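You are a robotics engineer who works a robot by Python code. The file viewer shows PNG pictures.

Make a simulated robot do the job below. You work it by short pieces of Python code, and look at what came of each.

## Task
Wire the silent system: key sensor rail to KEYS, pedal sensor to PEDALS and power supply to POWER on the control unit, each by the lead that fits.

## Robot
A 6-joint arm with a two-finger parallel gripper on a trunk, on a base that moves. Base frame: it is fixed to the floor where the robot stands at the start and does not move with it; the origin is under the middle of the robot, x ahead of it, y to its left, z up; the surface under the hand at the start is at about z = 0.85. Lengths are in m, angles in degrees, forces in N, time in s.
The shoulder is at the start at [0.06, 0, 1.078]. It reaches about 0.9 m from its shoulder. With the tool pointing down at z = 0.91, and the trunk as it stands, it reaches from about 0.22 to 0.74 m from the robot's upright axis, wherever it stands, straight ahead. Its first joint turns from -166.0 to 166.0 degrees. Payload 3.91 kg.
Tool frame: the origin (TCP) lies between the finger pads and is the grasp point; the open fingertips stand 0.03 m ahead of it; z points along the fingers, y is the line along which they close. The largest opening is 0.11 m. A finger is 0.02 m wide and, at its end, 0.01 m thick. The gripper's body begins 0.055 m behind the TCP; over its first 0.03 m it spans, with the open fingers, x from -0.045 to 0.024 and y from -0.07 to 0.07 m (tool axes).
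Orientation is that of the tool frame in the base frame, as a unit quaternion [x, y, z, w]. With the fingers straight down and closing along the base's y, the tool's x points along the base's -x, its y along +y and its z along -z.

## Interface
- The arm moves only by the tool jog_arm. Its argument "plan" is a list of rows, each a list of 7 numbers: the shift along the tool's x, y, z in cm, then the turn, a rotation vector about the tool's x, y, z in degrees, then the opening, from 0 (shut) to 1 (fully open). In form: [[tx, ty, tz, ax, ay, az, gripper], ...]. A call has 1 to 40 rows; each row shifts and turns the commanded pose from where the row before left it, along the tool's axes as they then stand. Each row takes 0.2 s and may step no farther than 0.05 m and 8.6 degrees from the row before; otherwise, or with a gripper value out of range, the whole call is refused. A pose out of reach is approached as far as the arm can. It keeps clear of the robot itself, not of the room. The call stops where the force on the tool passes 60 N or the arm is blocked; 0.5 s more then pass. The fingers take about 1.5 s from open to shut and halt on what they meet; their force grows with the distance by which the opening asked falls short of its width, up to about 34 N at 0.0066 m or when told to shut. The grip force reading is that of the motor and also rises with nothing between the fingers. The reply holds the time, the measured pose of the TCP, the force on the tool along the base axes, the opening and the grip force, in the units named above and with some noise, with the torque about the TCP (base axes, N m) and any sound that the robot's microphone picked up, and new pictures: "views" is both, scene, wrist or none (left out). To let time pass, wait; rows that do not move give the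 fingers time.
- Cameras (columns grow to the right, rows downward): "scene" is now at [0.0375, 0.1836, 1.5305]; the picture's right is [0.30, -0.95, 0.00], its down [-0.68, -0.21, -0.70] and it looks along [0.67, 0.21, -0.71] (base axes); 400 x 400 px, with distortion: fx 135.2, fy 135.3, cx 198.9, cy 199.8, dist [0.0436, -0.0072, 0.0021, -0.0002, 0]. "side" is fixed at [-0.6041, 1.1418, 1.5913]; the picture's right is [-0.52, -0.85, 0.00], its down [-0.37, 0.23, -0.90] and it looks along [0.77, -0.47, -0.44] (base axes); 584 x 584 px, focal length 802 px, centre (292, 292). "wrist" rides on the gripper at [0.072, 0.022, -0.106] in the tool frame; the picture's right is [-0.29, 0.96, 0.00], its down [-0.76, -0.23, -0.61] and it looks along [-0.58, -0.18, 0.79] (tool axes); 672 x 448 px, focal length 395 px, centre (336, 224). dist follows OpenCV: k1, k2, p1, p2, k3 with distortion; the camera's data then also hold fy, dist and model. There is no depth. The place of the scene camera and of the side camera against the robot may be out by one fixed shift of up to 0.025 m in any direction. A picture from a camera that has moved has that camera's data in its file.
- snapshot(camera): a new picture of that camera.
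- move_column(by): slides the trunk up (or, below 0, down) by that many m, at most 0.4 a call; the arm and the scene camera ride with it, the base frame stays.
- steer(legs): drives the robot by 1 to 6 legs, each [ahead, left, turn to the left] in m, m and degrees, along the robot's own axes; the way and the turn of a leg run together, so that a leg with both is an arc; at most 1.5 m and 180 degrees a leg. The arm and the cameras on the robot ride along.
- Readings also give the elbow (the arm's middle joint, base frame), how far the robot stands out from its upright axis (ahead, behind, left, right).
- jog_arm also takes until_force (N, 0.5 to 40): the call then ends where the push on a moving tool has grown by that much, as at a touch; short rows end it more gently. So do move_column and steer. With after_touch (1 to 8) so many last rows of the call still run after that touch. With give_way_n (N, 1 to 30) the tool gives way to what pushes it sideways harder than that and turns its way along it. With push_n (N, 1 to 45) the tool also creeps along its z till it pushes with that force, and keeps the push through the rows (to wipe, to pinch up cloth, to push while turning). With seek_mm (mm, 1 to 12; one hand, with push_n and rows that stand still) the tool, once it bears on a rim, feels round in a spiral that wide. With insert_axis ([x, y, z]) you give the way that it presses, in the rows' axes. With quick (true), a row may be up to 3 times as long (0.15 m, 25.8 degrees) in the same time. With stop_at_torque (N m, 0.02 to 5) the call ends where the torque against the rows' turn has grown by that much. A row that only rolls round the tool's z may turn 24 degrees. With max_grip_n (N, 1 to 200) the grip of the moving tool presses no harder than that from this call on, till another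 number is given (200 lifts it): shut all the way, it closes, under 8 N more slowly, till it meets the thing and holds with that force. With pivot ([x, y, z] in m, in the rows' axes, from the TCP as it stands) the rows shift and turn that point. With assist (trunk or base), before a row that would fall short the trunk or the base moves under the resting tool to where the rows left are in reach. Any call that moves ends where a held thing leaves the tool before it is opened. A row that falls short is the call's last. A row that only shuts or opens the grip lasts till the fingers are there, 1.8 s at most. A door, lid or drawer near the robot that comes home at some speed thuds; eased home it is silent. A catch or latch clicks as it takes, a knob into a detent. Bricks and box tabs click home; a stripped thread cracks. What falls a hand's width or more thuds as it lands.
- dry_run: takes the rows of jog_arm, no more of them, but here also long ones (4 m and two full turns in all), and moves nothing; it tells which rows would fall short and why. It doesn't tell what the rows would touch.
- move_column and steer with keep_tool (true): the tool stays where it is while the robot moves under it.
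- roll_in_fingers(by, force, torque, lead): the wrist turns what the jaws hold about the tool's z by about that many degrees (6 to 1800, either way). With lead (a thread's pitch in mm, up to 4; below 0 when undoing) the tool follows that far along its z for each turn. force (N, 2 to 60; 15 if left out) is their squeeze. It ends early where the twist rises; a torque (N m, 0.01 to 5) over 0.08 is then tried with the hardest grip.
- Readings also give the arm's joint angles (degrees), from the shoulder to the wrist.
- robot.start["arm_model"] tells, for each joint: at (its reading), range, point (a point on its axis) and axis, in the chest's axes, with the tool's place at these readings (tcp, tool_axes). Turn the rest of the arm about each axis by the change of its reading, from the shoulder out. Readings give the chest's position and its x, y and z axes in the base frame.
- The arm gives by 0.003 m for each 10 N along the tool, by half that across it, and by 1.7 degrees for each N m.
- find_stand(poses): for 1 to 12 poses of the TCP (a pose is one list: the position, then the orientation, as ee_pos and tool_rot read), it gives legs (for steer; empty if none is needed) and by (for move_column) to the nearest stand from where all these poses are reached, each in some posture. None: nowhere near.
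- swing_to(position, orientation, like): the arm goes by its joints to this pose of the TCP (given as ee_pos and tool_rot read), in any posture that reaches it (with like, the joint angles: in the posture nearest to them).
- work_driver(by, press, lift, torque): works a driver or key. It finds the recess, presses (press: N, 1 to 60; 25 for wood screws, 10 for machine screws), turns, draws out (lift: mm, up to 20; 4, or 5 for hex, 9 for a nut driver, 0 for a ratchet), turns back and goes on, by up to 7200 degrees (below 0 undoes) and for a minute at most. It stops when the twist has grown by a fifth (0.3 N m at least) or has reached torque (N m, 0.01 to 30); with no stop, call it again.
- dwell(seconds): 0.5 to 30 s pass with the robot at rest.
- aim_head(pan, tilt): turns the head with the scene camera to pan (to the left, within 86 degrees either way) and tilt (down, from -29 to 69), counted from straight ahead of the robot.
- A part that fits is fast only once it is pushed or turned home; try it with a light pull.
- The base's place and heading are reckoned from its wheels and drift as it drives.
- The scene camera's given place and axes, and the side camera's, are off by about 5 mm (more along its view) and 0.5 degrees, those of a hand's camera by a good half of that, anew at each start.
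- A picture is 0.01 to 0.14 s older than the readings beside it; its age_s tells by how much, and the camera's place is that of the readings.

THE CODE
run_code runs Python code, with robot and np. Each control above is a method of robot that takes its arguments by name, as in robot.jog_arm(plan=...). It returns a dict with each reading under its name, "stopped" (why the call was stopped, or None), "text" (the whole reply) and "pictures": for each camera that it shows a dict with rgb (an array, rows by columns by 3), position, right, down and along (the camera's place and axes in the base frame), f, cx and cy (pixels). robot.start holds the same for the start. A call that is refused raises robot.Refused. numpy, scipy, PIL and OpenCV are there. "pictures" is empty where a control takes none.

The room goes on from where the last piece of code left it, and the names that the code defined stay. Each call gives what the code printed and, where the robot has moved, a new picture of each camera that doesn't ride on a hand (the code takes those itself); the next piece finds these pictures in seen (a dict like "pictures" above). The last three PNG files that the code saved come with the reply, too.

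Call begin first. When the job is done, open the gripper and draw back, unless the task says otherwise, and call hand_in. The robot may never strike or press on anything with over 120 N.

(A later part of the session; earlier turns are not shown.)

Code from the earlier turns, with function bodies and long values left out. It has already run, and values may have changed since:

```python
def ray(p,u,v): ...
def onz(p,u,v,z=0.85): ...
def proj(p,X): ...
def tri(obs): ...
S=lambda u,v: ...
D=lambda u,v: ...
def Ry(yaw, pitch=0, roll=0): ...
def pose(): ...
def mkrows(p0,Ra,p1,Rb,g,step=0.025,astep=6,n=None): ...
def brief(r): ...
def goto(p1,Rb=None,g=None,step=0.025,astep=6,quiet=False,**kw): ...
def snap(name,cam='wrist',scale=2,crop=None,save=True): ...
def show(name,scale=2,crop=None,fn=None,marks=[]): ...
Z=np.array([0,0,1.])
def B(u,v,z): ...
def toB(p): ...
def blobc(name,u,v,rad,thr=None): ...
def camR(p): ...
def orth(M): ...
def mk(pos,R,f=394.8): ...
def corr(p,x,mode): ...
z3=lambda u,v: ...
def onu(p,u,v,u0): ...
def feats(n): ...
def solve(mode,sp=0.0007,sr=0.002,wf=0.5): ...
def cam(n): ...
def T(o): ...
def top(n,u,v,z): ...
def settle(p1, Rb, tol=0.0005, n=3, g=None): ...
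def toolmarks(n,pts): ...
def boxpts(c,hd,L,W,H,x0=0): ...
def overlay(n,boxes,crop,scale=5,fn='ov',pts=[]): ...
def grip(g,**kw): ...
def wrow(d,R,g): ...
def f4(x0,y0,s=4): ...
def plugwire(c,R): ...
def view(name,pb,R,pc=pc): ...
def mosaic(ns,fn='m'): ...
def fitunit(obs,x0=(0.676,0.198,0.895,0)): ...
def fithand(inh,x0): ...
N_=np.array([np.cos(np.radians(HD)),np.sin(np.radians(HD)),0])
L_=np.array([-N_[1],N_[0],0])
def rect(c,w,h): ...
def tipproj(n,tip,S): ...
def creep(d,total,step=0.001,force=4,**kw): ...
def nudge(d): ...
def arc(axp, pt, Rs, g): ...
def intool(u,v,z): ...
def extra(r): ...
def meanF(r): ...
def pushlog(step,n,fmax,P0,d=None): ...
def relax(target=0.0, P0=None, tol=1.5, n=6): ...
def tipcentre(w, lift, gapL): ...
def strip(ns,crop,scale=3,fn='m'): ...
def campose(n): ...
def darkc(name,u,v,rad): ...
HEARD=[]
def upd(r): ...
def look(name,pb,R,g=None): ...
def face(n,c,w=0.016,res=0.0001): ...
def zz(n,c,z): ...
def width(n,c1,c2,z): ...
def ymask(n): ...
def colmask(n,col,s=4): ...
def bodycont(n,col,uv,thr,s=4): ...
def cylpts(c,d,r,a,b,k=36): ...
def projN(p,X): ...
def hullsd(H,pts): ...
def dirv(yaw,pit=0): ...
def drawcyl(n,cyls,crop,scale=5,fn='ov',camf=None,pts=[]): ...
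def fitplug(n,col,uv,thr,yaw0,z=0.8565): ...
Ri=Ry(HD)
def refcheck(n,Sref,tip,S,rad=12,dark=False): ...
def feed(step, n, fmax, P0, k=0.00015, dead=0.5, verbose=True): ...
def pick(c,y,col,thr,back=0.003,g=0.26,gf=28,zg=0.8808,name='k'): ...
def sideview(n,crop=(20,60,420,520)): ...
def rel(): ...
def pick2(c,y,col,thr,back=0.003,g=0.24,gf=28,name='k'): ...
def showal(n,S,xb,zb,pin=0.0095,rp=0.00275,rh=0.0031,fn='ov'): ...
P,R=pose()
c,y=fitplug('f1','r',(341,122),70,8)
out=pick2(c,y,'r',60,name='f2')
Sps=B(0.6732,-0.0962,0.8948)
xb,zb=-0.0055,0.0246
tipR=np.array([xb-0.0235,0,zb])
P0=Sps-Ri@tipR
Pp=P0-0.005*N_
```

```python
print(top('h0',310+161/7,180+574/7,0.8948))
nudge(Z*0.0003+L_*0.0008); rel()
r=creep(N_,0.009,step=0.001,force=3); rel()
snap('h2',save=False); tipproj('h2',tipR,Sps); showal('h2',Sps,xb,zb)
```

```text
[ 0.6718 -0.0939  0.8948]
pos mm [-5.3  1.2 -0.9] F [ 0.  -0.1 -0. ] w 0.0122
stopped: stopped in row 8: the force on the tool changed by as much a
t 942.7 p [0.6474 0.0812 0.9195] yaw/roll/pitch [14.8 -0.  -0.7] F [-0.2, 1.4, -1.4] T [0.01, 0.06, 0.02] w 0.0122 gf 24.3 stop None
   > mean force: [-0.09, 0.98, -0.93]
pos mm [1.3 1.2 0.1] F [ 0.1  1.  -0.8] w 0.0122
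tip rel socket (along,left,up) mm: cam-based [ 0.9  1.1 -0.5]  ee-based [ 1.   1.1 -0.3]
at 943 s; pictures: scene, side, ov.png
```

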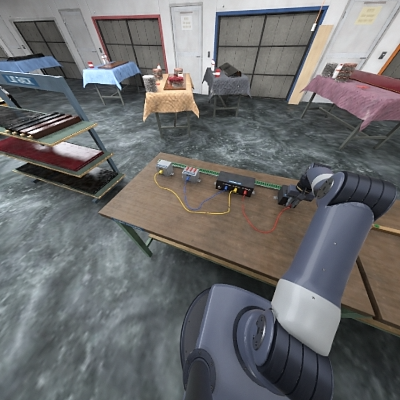

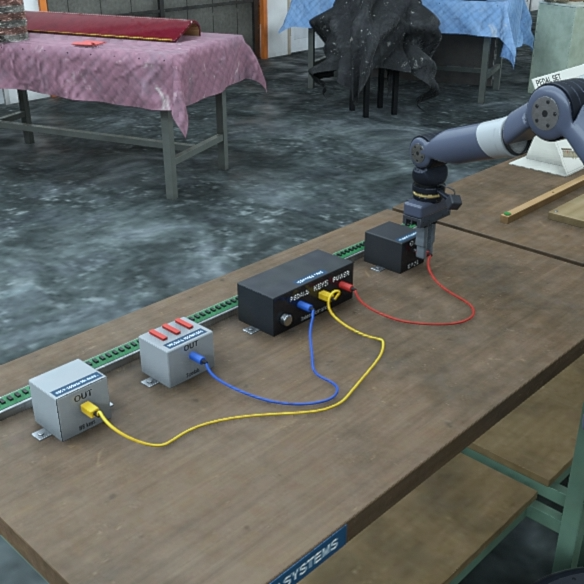

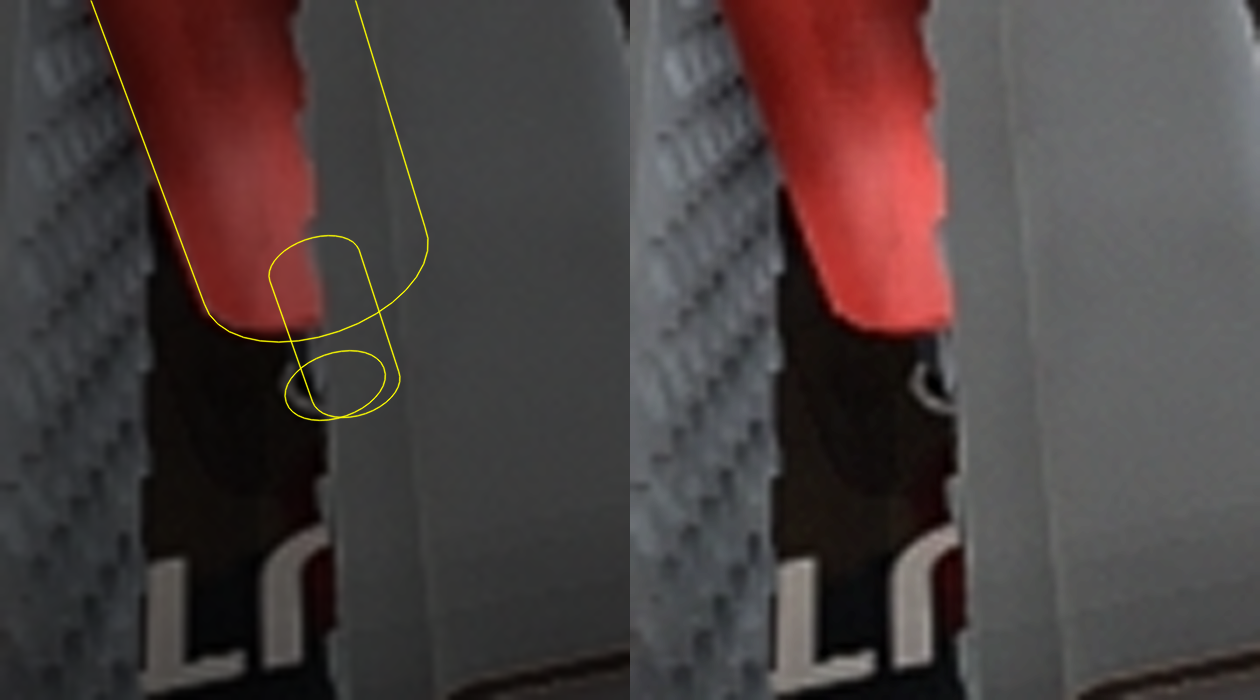

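```python
feed(0.001,20,17,P0)
snap('h3',save=False); strip(['h2','h3'],(260,110,460,300),4)
```

```text
pos mm [ 1.   1.2 -0.2] F [-1.2  0.3 -0.6] T [-0.04, 0.03, -0.01] w 0.0122
pos mm [ 1.7  1.3 -0.6] F [-2.4 -0.2 -0.3] T [-0.04, 0.04, -0.03] w 0.0122
pos mm [ 3.3  1.  -1.2] F [-2.7 -0.3  0.1] T [-0.02, 0.06, 0.01] w 0.0122
pos mm [ 4.5  1.7 -0.1] F [-4.1 -0.7  0.1] T [-0.04, 0.09, 0.0] w 0.0122
pos mm [ 4.5  0.6 -0.4] F [-5.   0.7  0.8] T [-0.01, 0.1, 0.01] w 0.0122
pos mm [ 5.6  0.7 -0.8] F [-6.9  0.6  1.1] T [0.02, 0.15, 0.0] w 0.0122
pos mm [ 5.9  0.7 -0.8] F [-7.9  0.2  1. ] T [-0.01, 0.17, 0.04] w 0.0122
pos mm [5.8 0.3 0. ] F [-9.6 -0.1  1.4] T [-0.05, 0.19, 0.01] w 0.0122
pos mm [6.  0.4 0. ] F [-10.3  -0.4   1.1] T [-0.05, 0.19, -0.02] w 0.0122
pos mm [ 6.8  0.8 -0.4] F [-11.6  -0.8   1.3] T [-0.03, 0.23, -0.04] w 0.0122
pos mm [ 9.9  1.  -0.3] F [-9.1  0.4  0.6] T [-0.06, 0.17, -0.03] w 0.0122
   !! 957.1 heard: snap
   > heard: snap
pos mm [11.   1.3 -0.4] F [-9.1  0.1 -1.3] T [-0.08, 0.21, 0.02] w 0.0122
pos mm [10.4 -0.3 -0.9] F [-9.7 -0.5 -1.3] T [-0.04, 0.24, 0.03] w 0.0122
pos mm [10.4 -0.3 -0.9] F [-10.5  -0.1  -0.9] T [-0.05, 0.23, -0.01] w 0.0122
pos mm [10.4 -0.3 -0.9] F [-13.6   1.1  -0.4] T [-0.11, 0.3, 0.07] w 0.0122
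pos mm [10.5 -0.3 -0.8] F [-16.3   0.7   0.1] T [-0.04, 0.31, 0.03] w 0.0122
pos mm [10.5 -0.2 -0.9] F [-17.9  -0.1   2.1] T [-0.09, 0.31, 0.01] w 0.0122
at 963 s; pictures: scene, side, m.png
```

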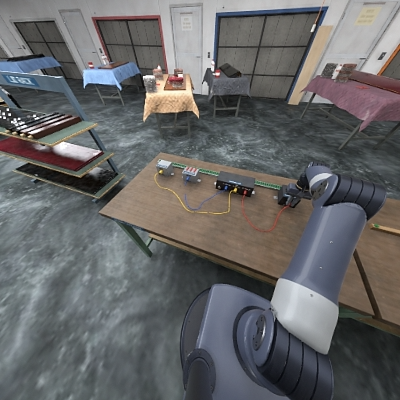

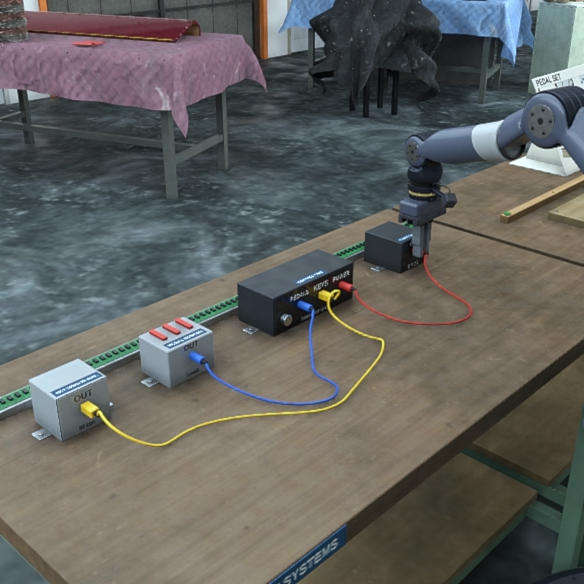

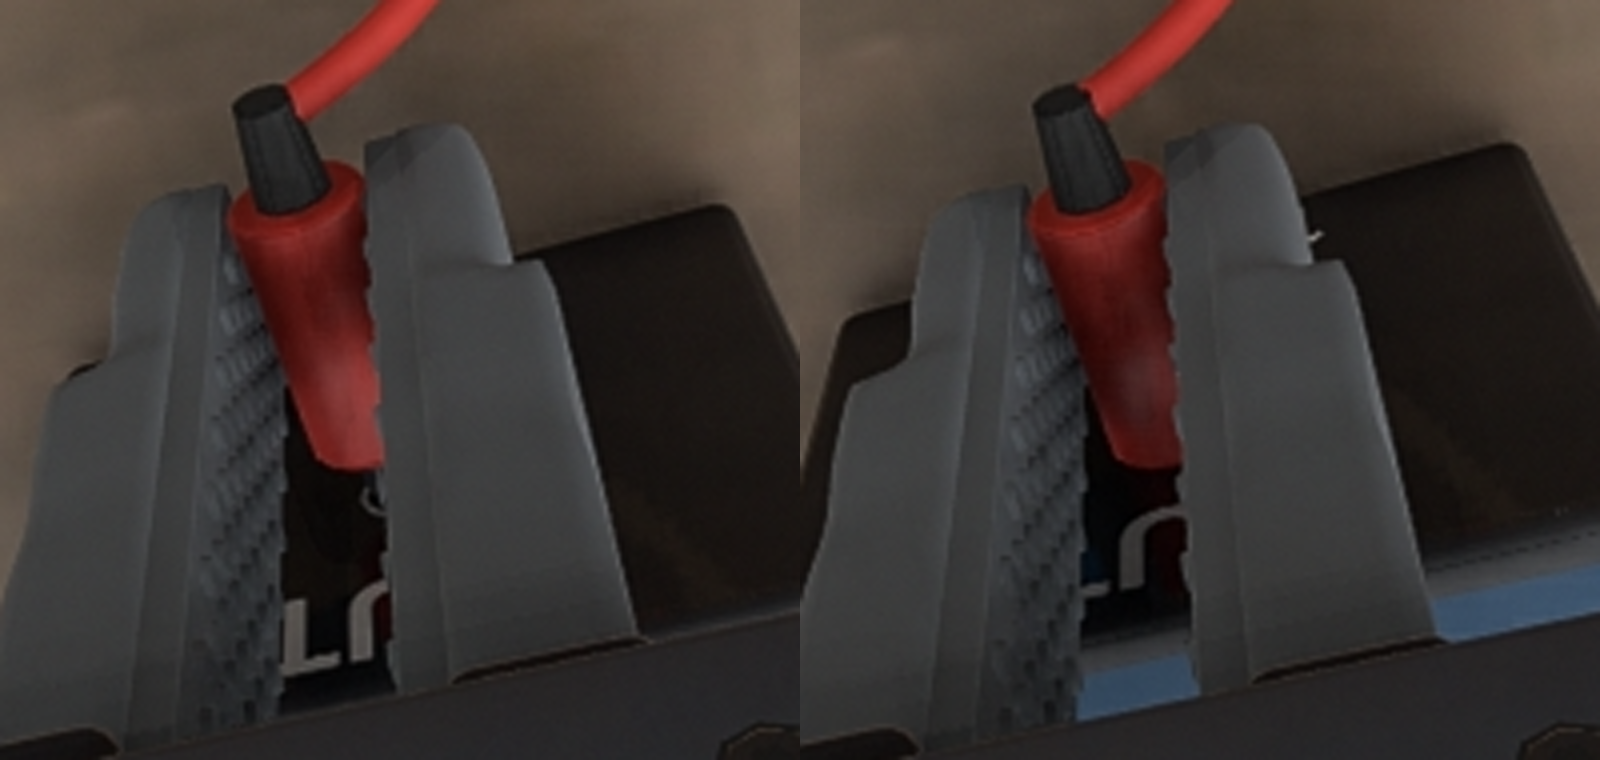

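```python
relax(0,P0); relax(2.5,P0,tol=1.0); relax(-13,P0,tol=2); relax(-1,P0,tol=1.2)
grip(0.24)
P,R=pose(); goto(P+Z*0.075-N_*0.004,Ri,step=0.008,until_force=5,quiet=True)
goto(B(0.65,-0.09,1.0),Ry(40),g=0.6,quiet=True)
look('g3',(0.668,-0.09,0.99),Ry(105),g=0.8)
look('g4',(0.67,0.15,0.992),Ry(105),g=0.8)
look('g5',(0.665,0.215,0.995),Ry(105),g=0.8)
strip(['g3'],(200,20,560,220),4,fn='a'); strip(['g4'],(200,0,560,260),4,fn='b'); strip(['g5'],(200,0,560,260),4,fn='c')
print(HEARD)
```

```text
axial F 0.0 pos [10.2 -0.2 -1.3]
axial F 1.9 pos [10.1 -0.2 -1.4]
axial F -12.5 pos [10.5 -0.2 -1. ]
axial F -2.2 pos [10.2 -0.2 -1.2]
t 978.2 p [0.6568 0.0821 0.9188] yaw/roll/pitch [14.7  0.  -0.1] F [-0.1, -0.2, 0.1] T [-0.01, 0.01, 0.03] w 0.0262 gf 0.1 stop None
   > mean force: [-0.44, -0.11, -1.0]
   > joints allow a turn about the tool's z of: [180.0, -160.0]
[(575.9, 'heard: snap'), (805.9, 'heard: snap'), (891.1, 'heard: snap'), (957.1, 'heard: snap')]
at 992 s; pictures: scene, side, a.png, b.png, c.png
```

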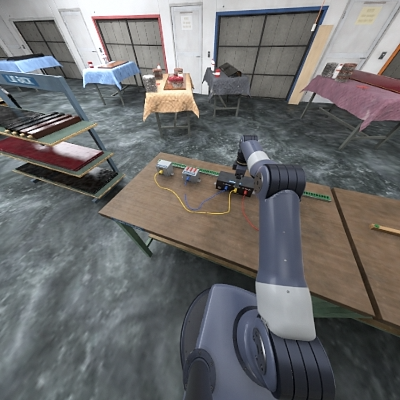

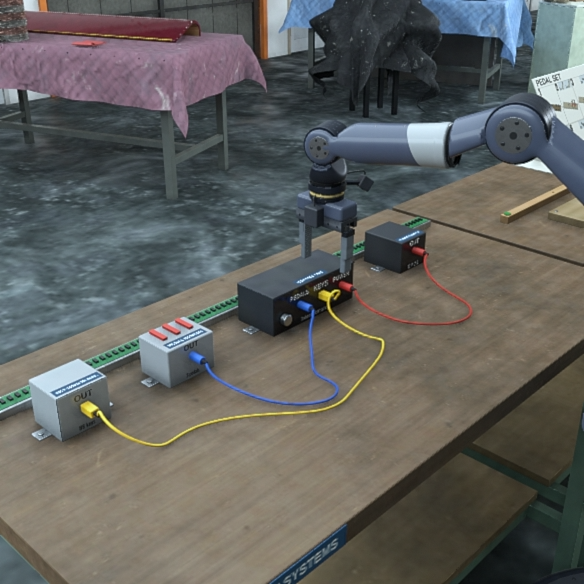

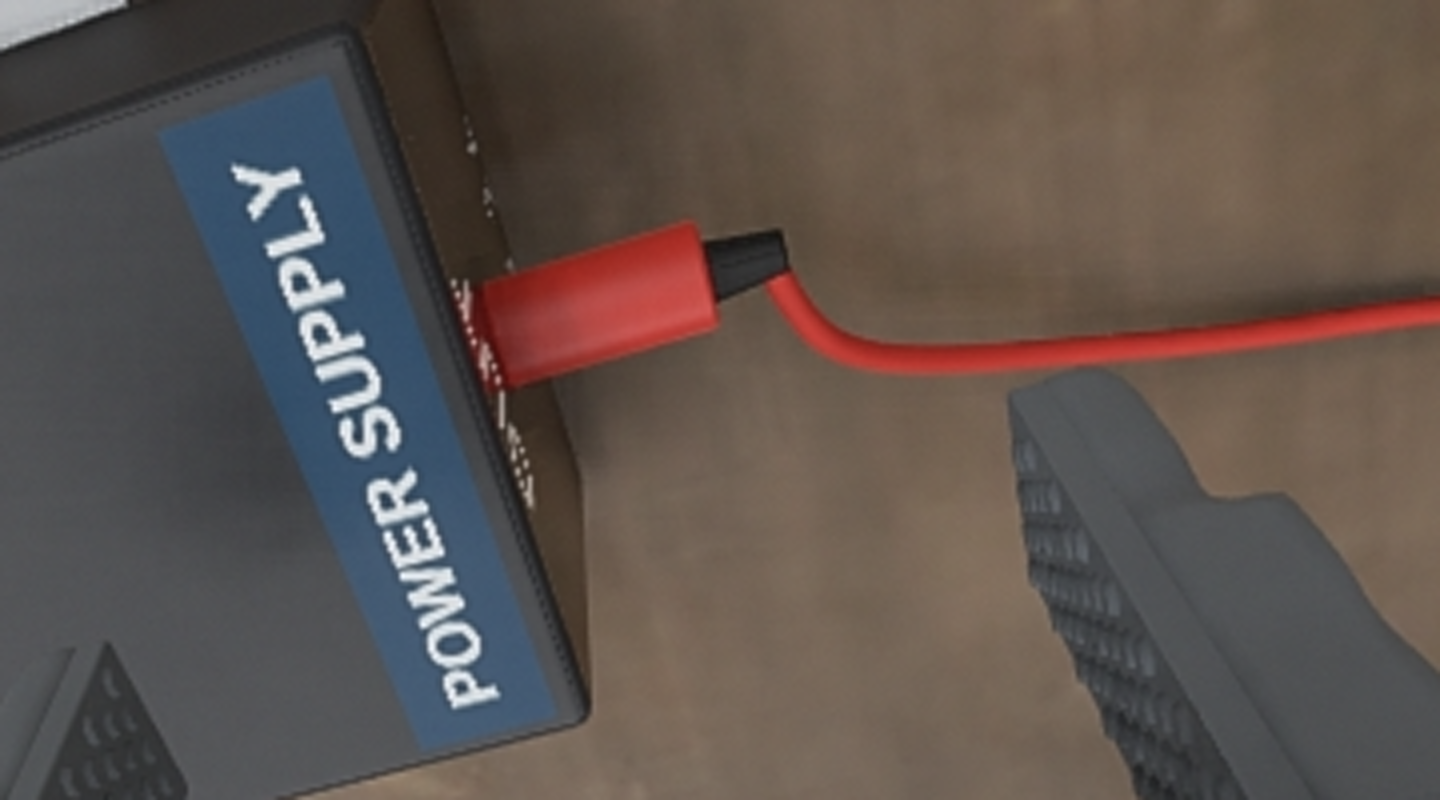

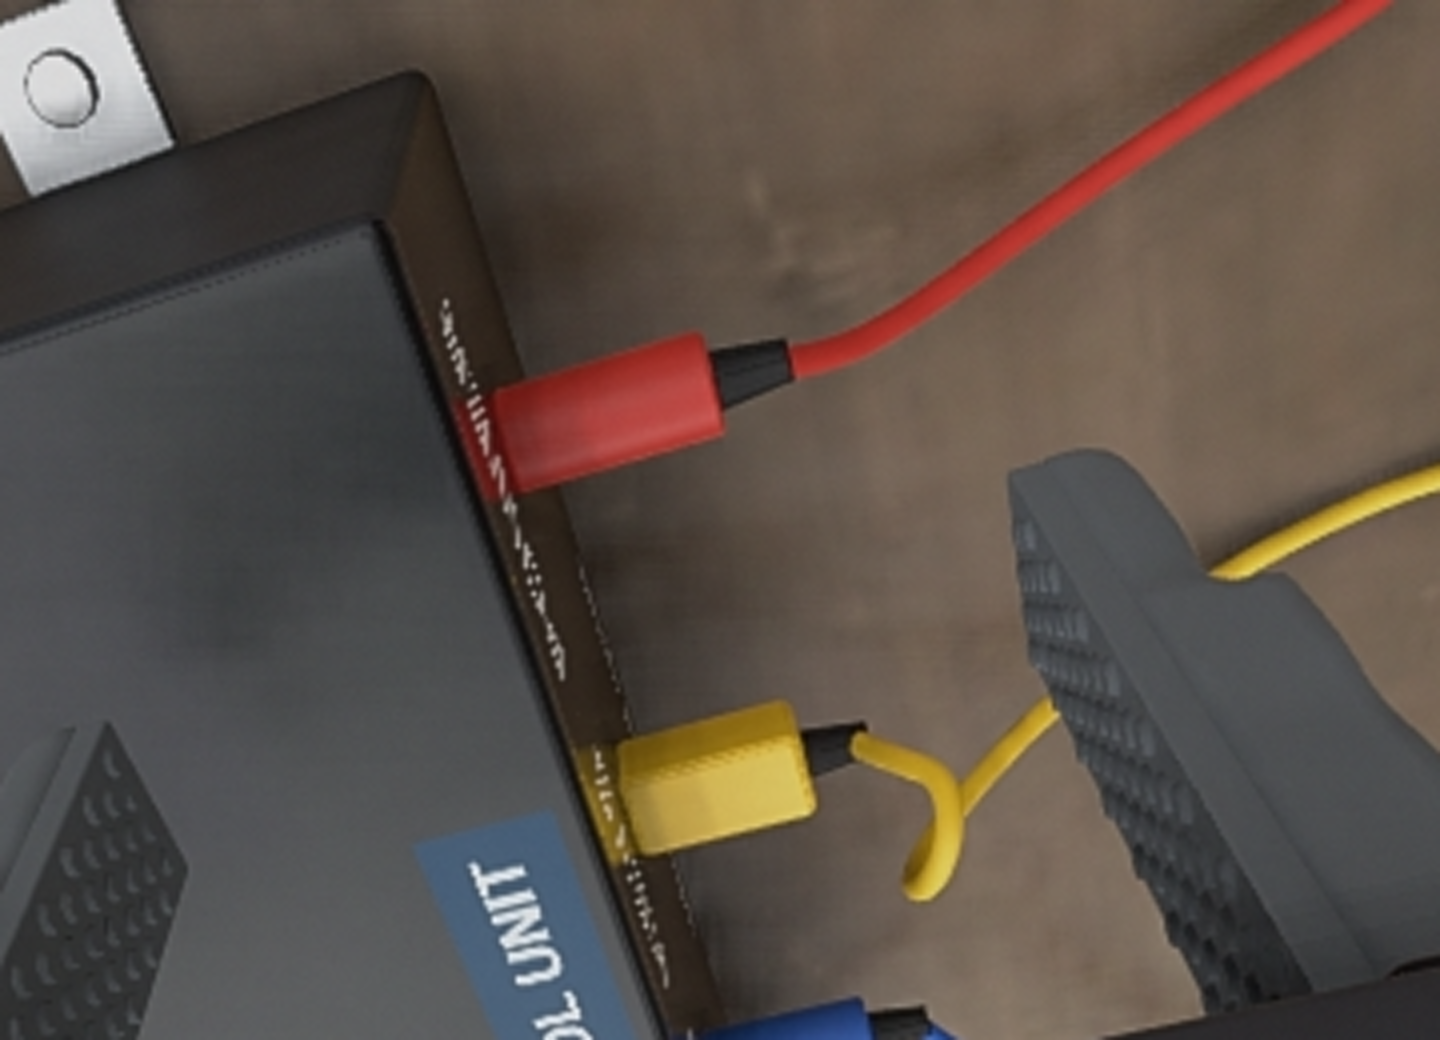

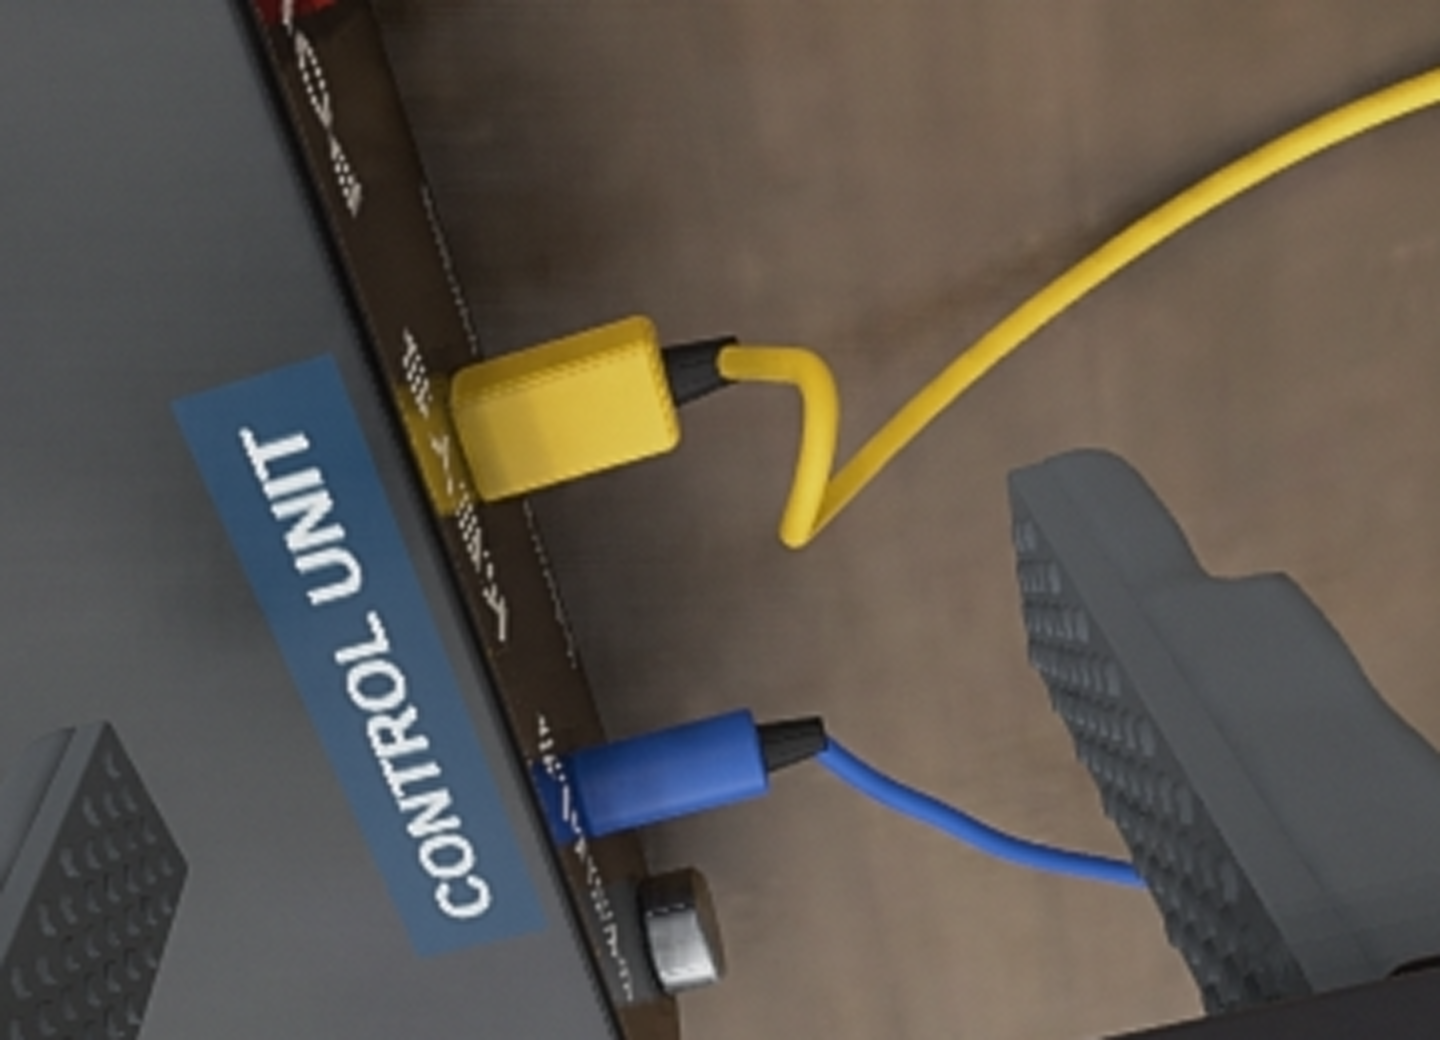

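```python
goto(B(0.56,0.12,1.08),Ry(90),g=0.8,quiet=True)
r=upd(robot.steer(legs=[[0,0.55,0]])); brief(r); print(toB(pose()[0]))
goto(B(0.66,0.735,1.04),Ry(105),quiet=True)
look('g6',(0.678,0.738,1.0),Ry(105),g=0.8)
strip(['g6'],(200,0,560,260),4,fn='a')
goto(B(0.62,0.72,1.08),Ry(80),g=1.0,quiet=True)
goto(B(0.42,0.58,1.15),Ry(15),g=1.0,quiet=True)
r=upd(robot.steer(legs=[[0,-0.5,0]])); brief(r)
upd(robot.dwell(seconds=3))
snap('sd','side',scale=2); print(HEARD)
```

```text
t 996.8 p [0.3687 0.7879 1.0821] yaw/roll/pitch [90.2  0.1  0.1] F [-0.4, 0.5, 0.2] T [0.0, 0.01, 0.02] w 0.0882 gf 0.0 stop None
[0.5658 0.6607 1.0821]
t 1008.6 p [0.376 0.198 1.152] yaw/roll/pitch [14.9 -0.2 -0.3] F [0.7, -1.0, -0.2] T [0.0, -0.03, -0.02] w 0.1104 gf 0.0 stop None
[(575.9, 'heard: snap'), (805.9, 'heard: snap'), (891.1, 'heard: snap'), (957.1, 'heard: snap')]
at 1012 s; pictures: scene, side, a.png, sd.png
```

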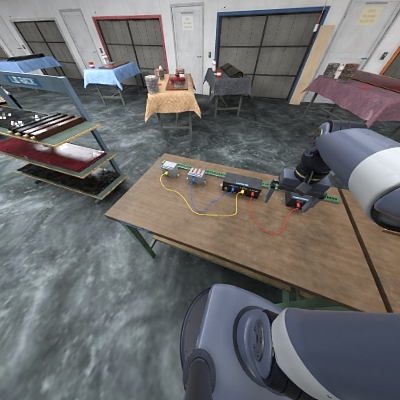

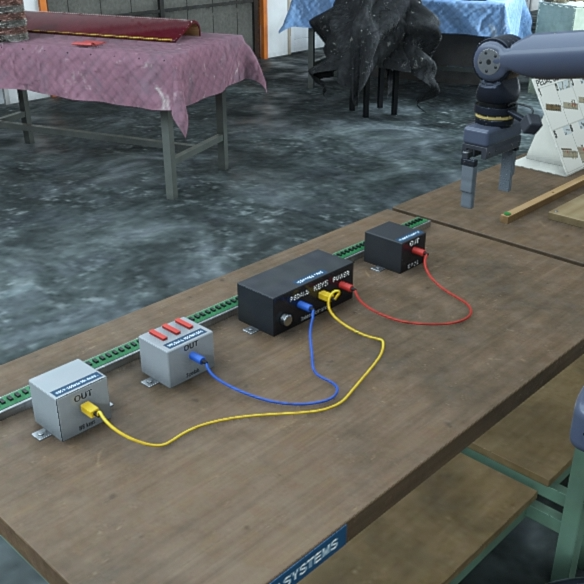

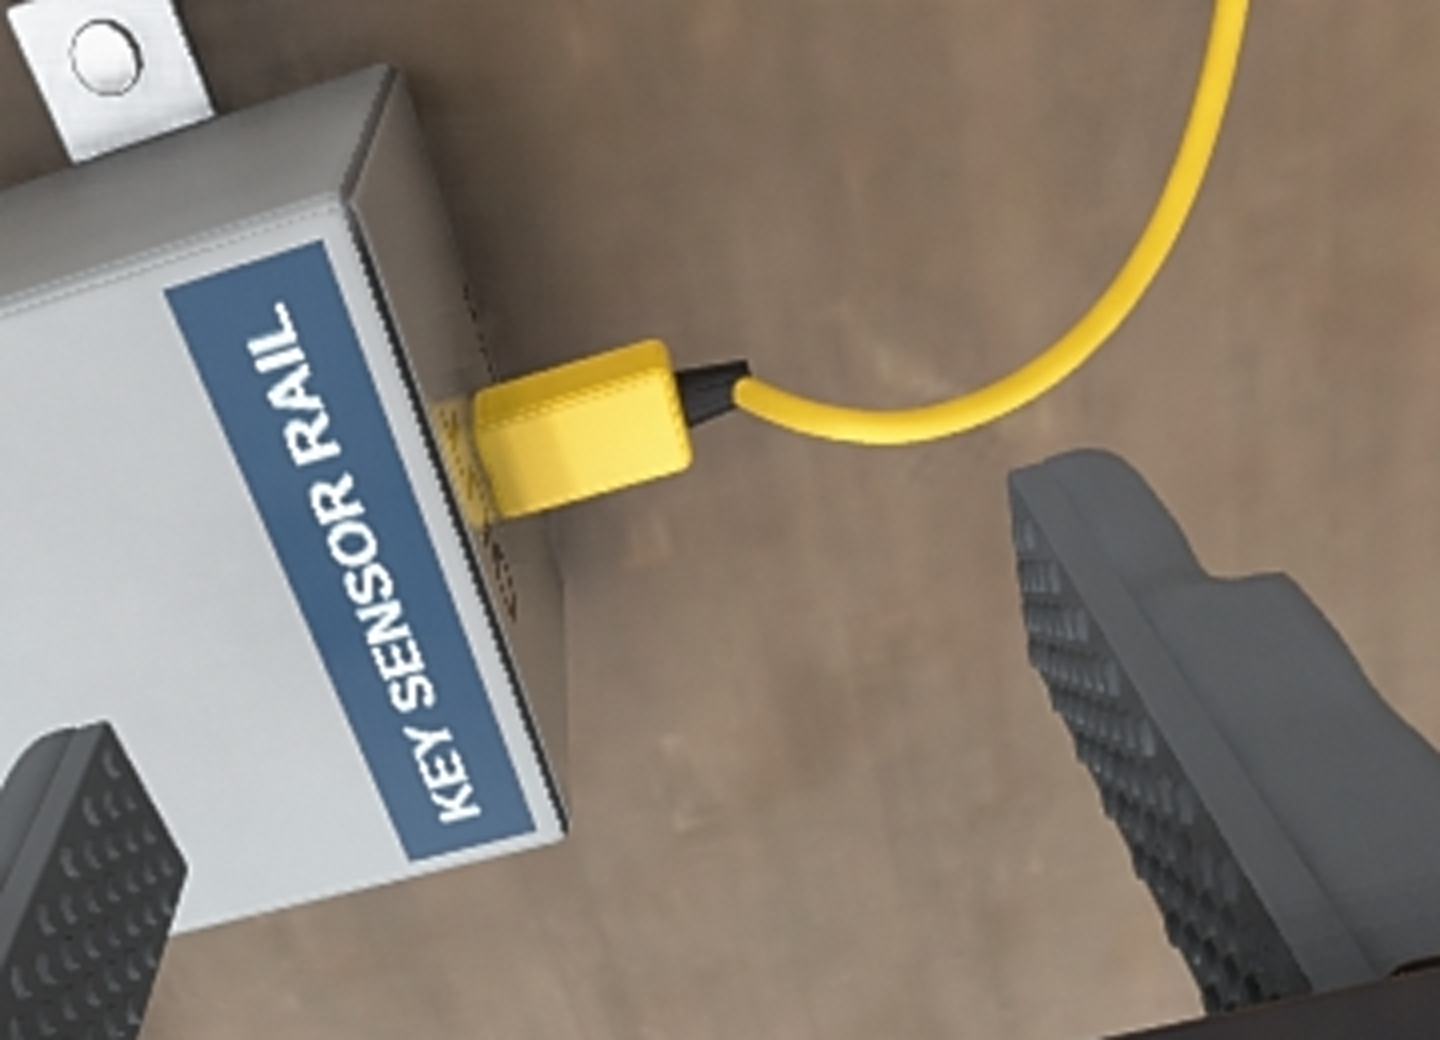

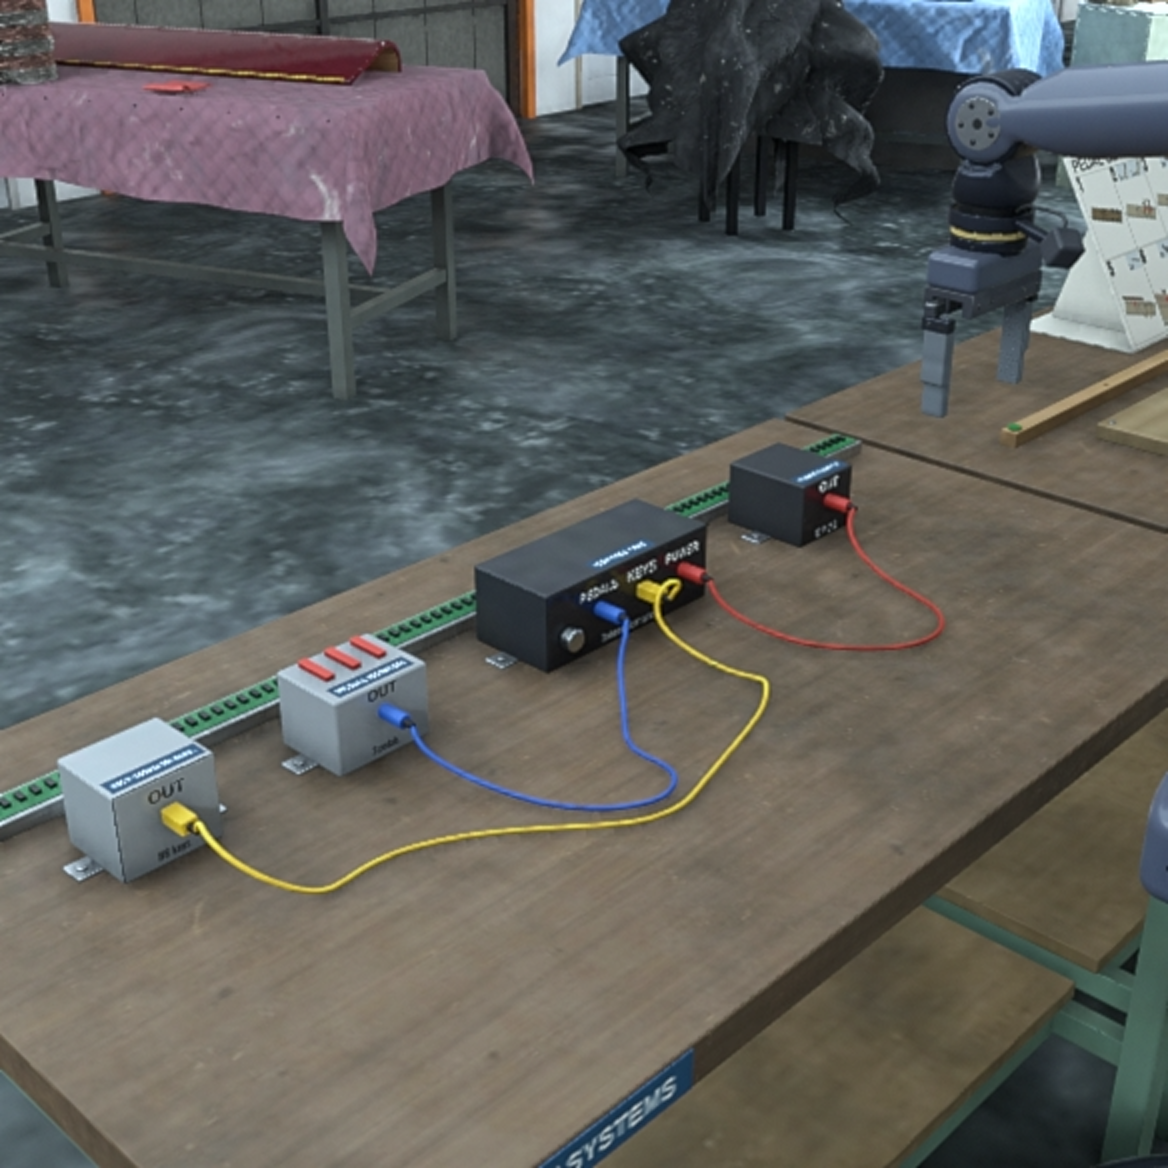

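Request:
hand_in()

```text
Handed in.
```

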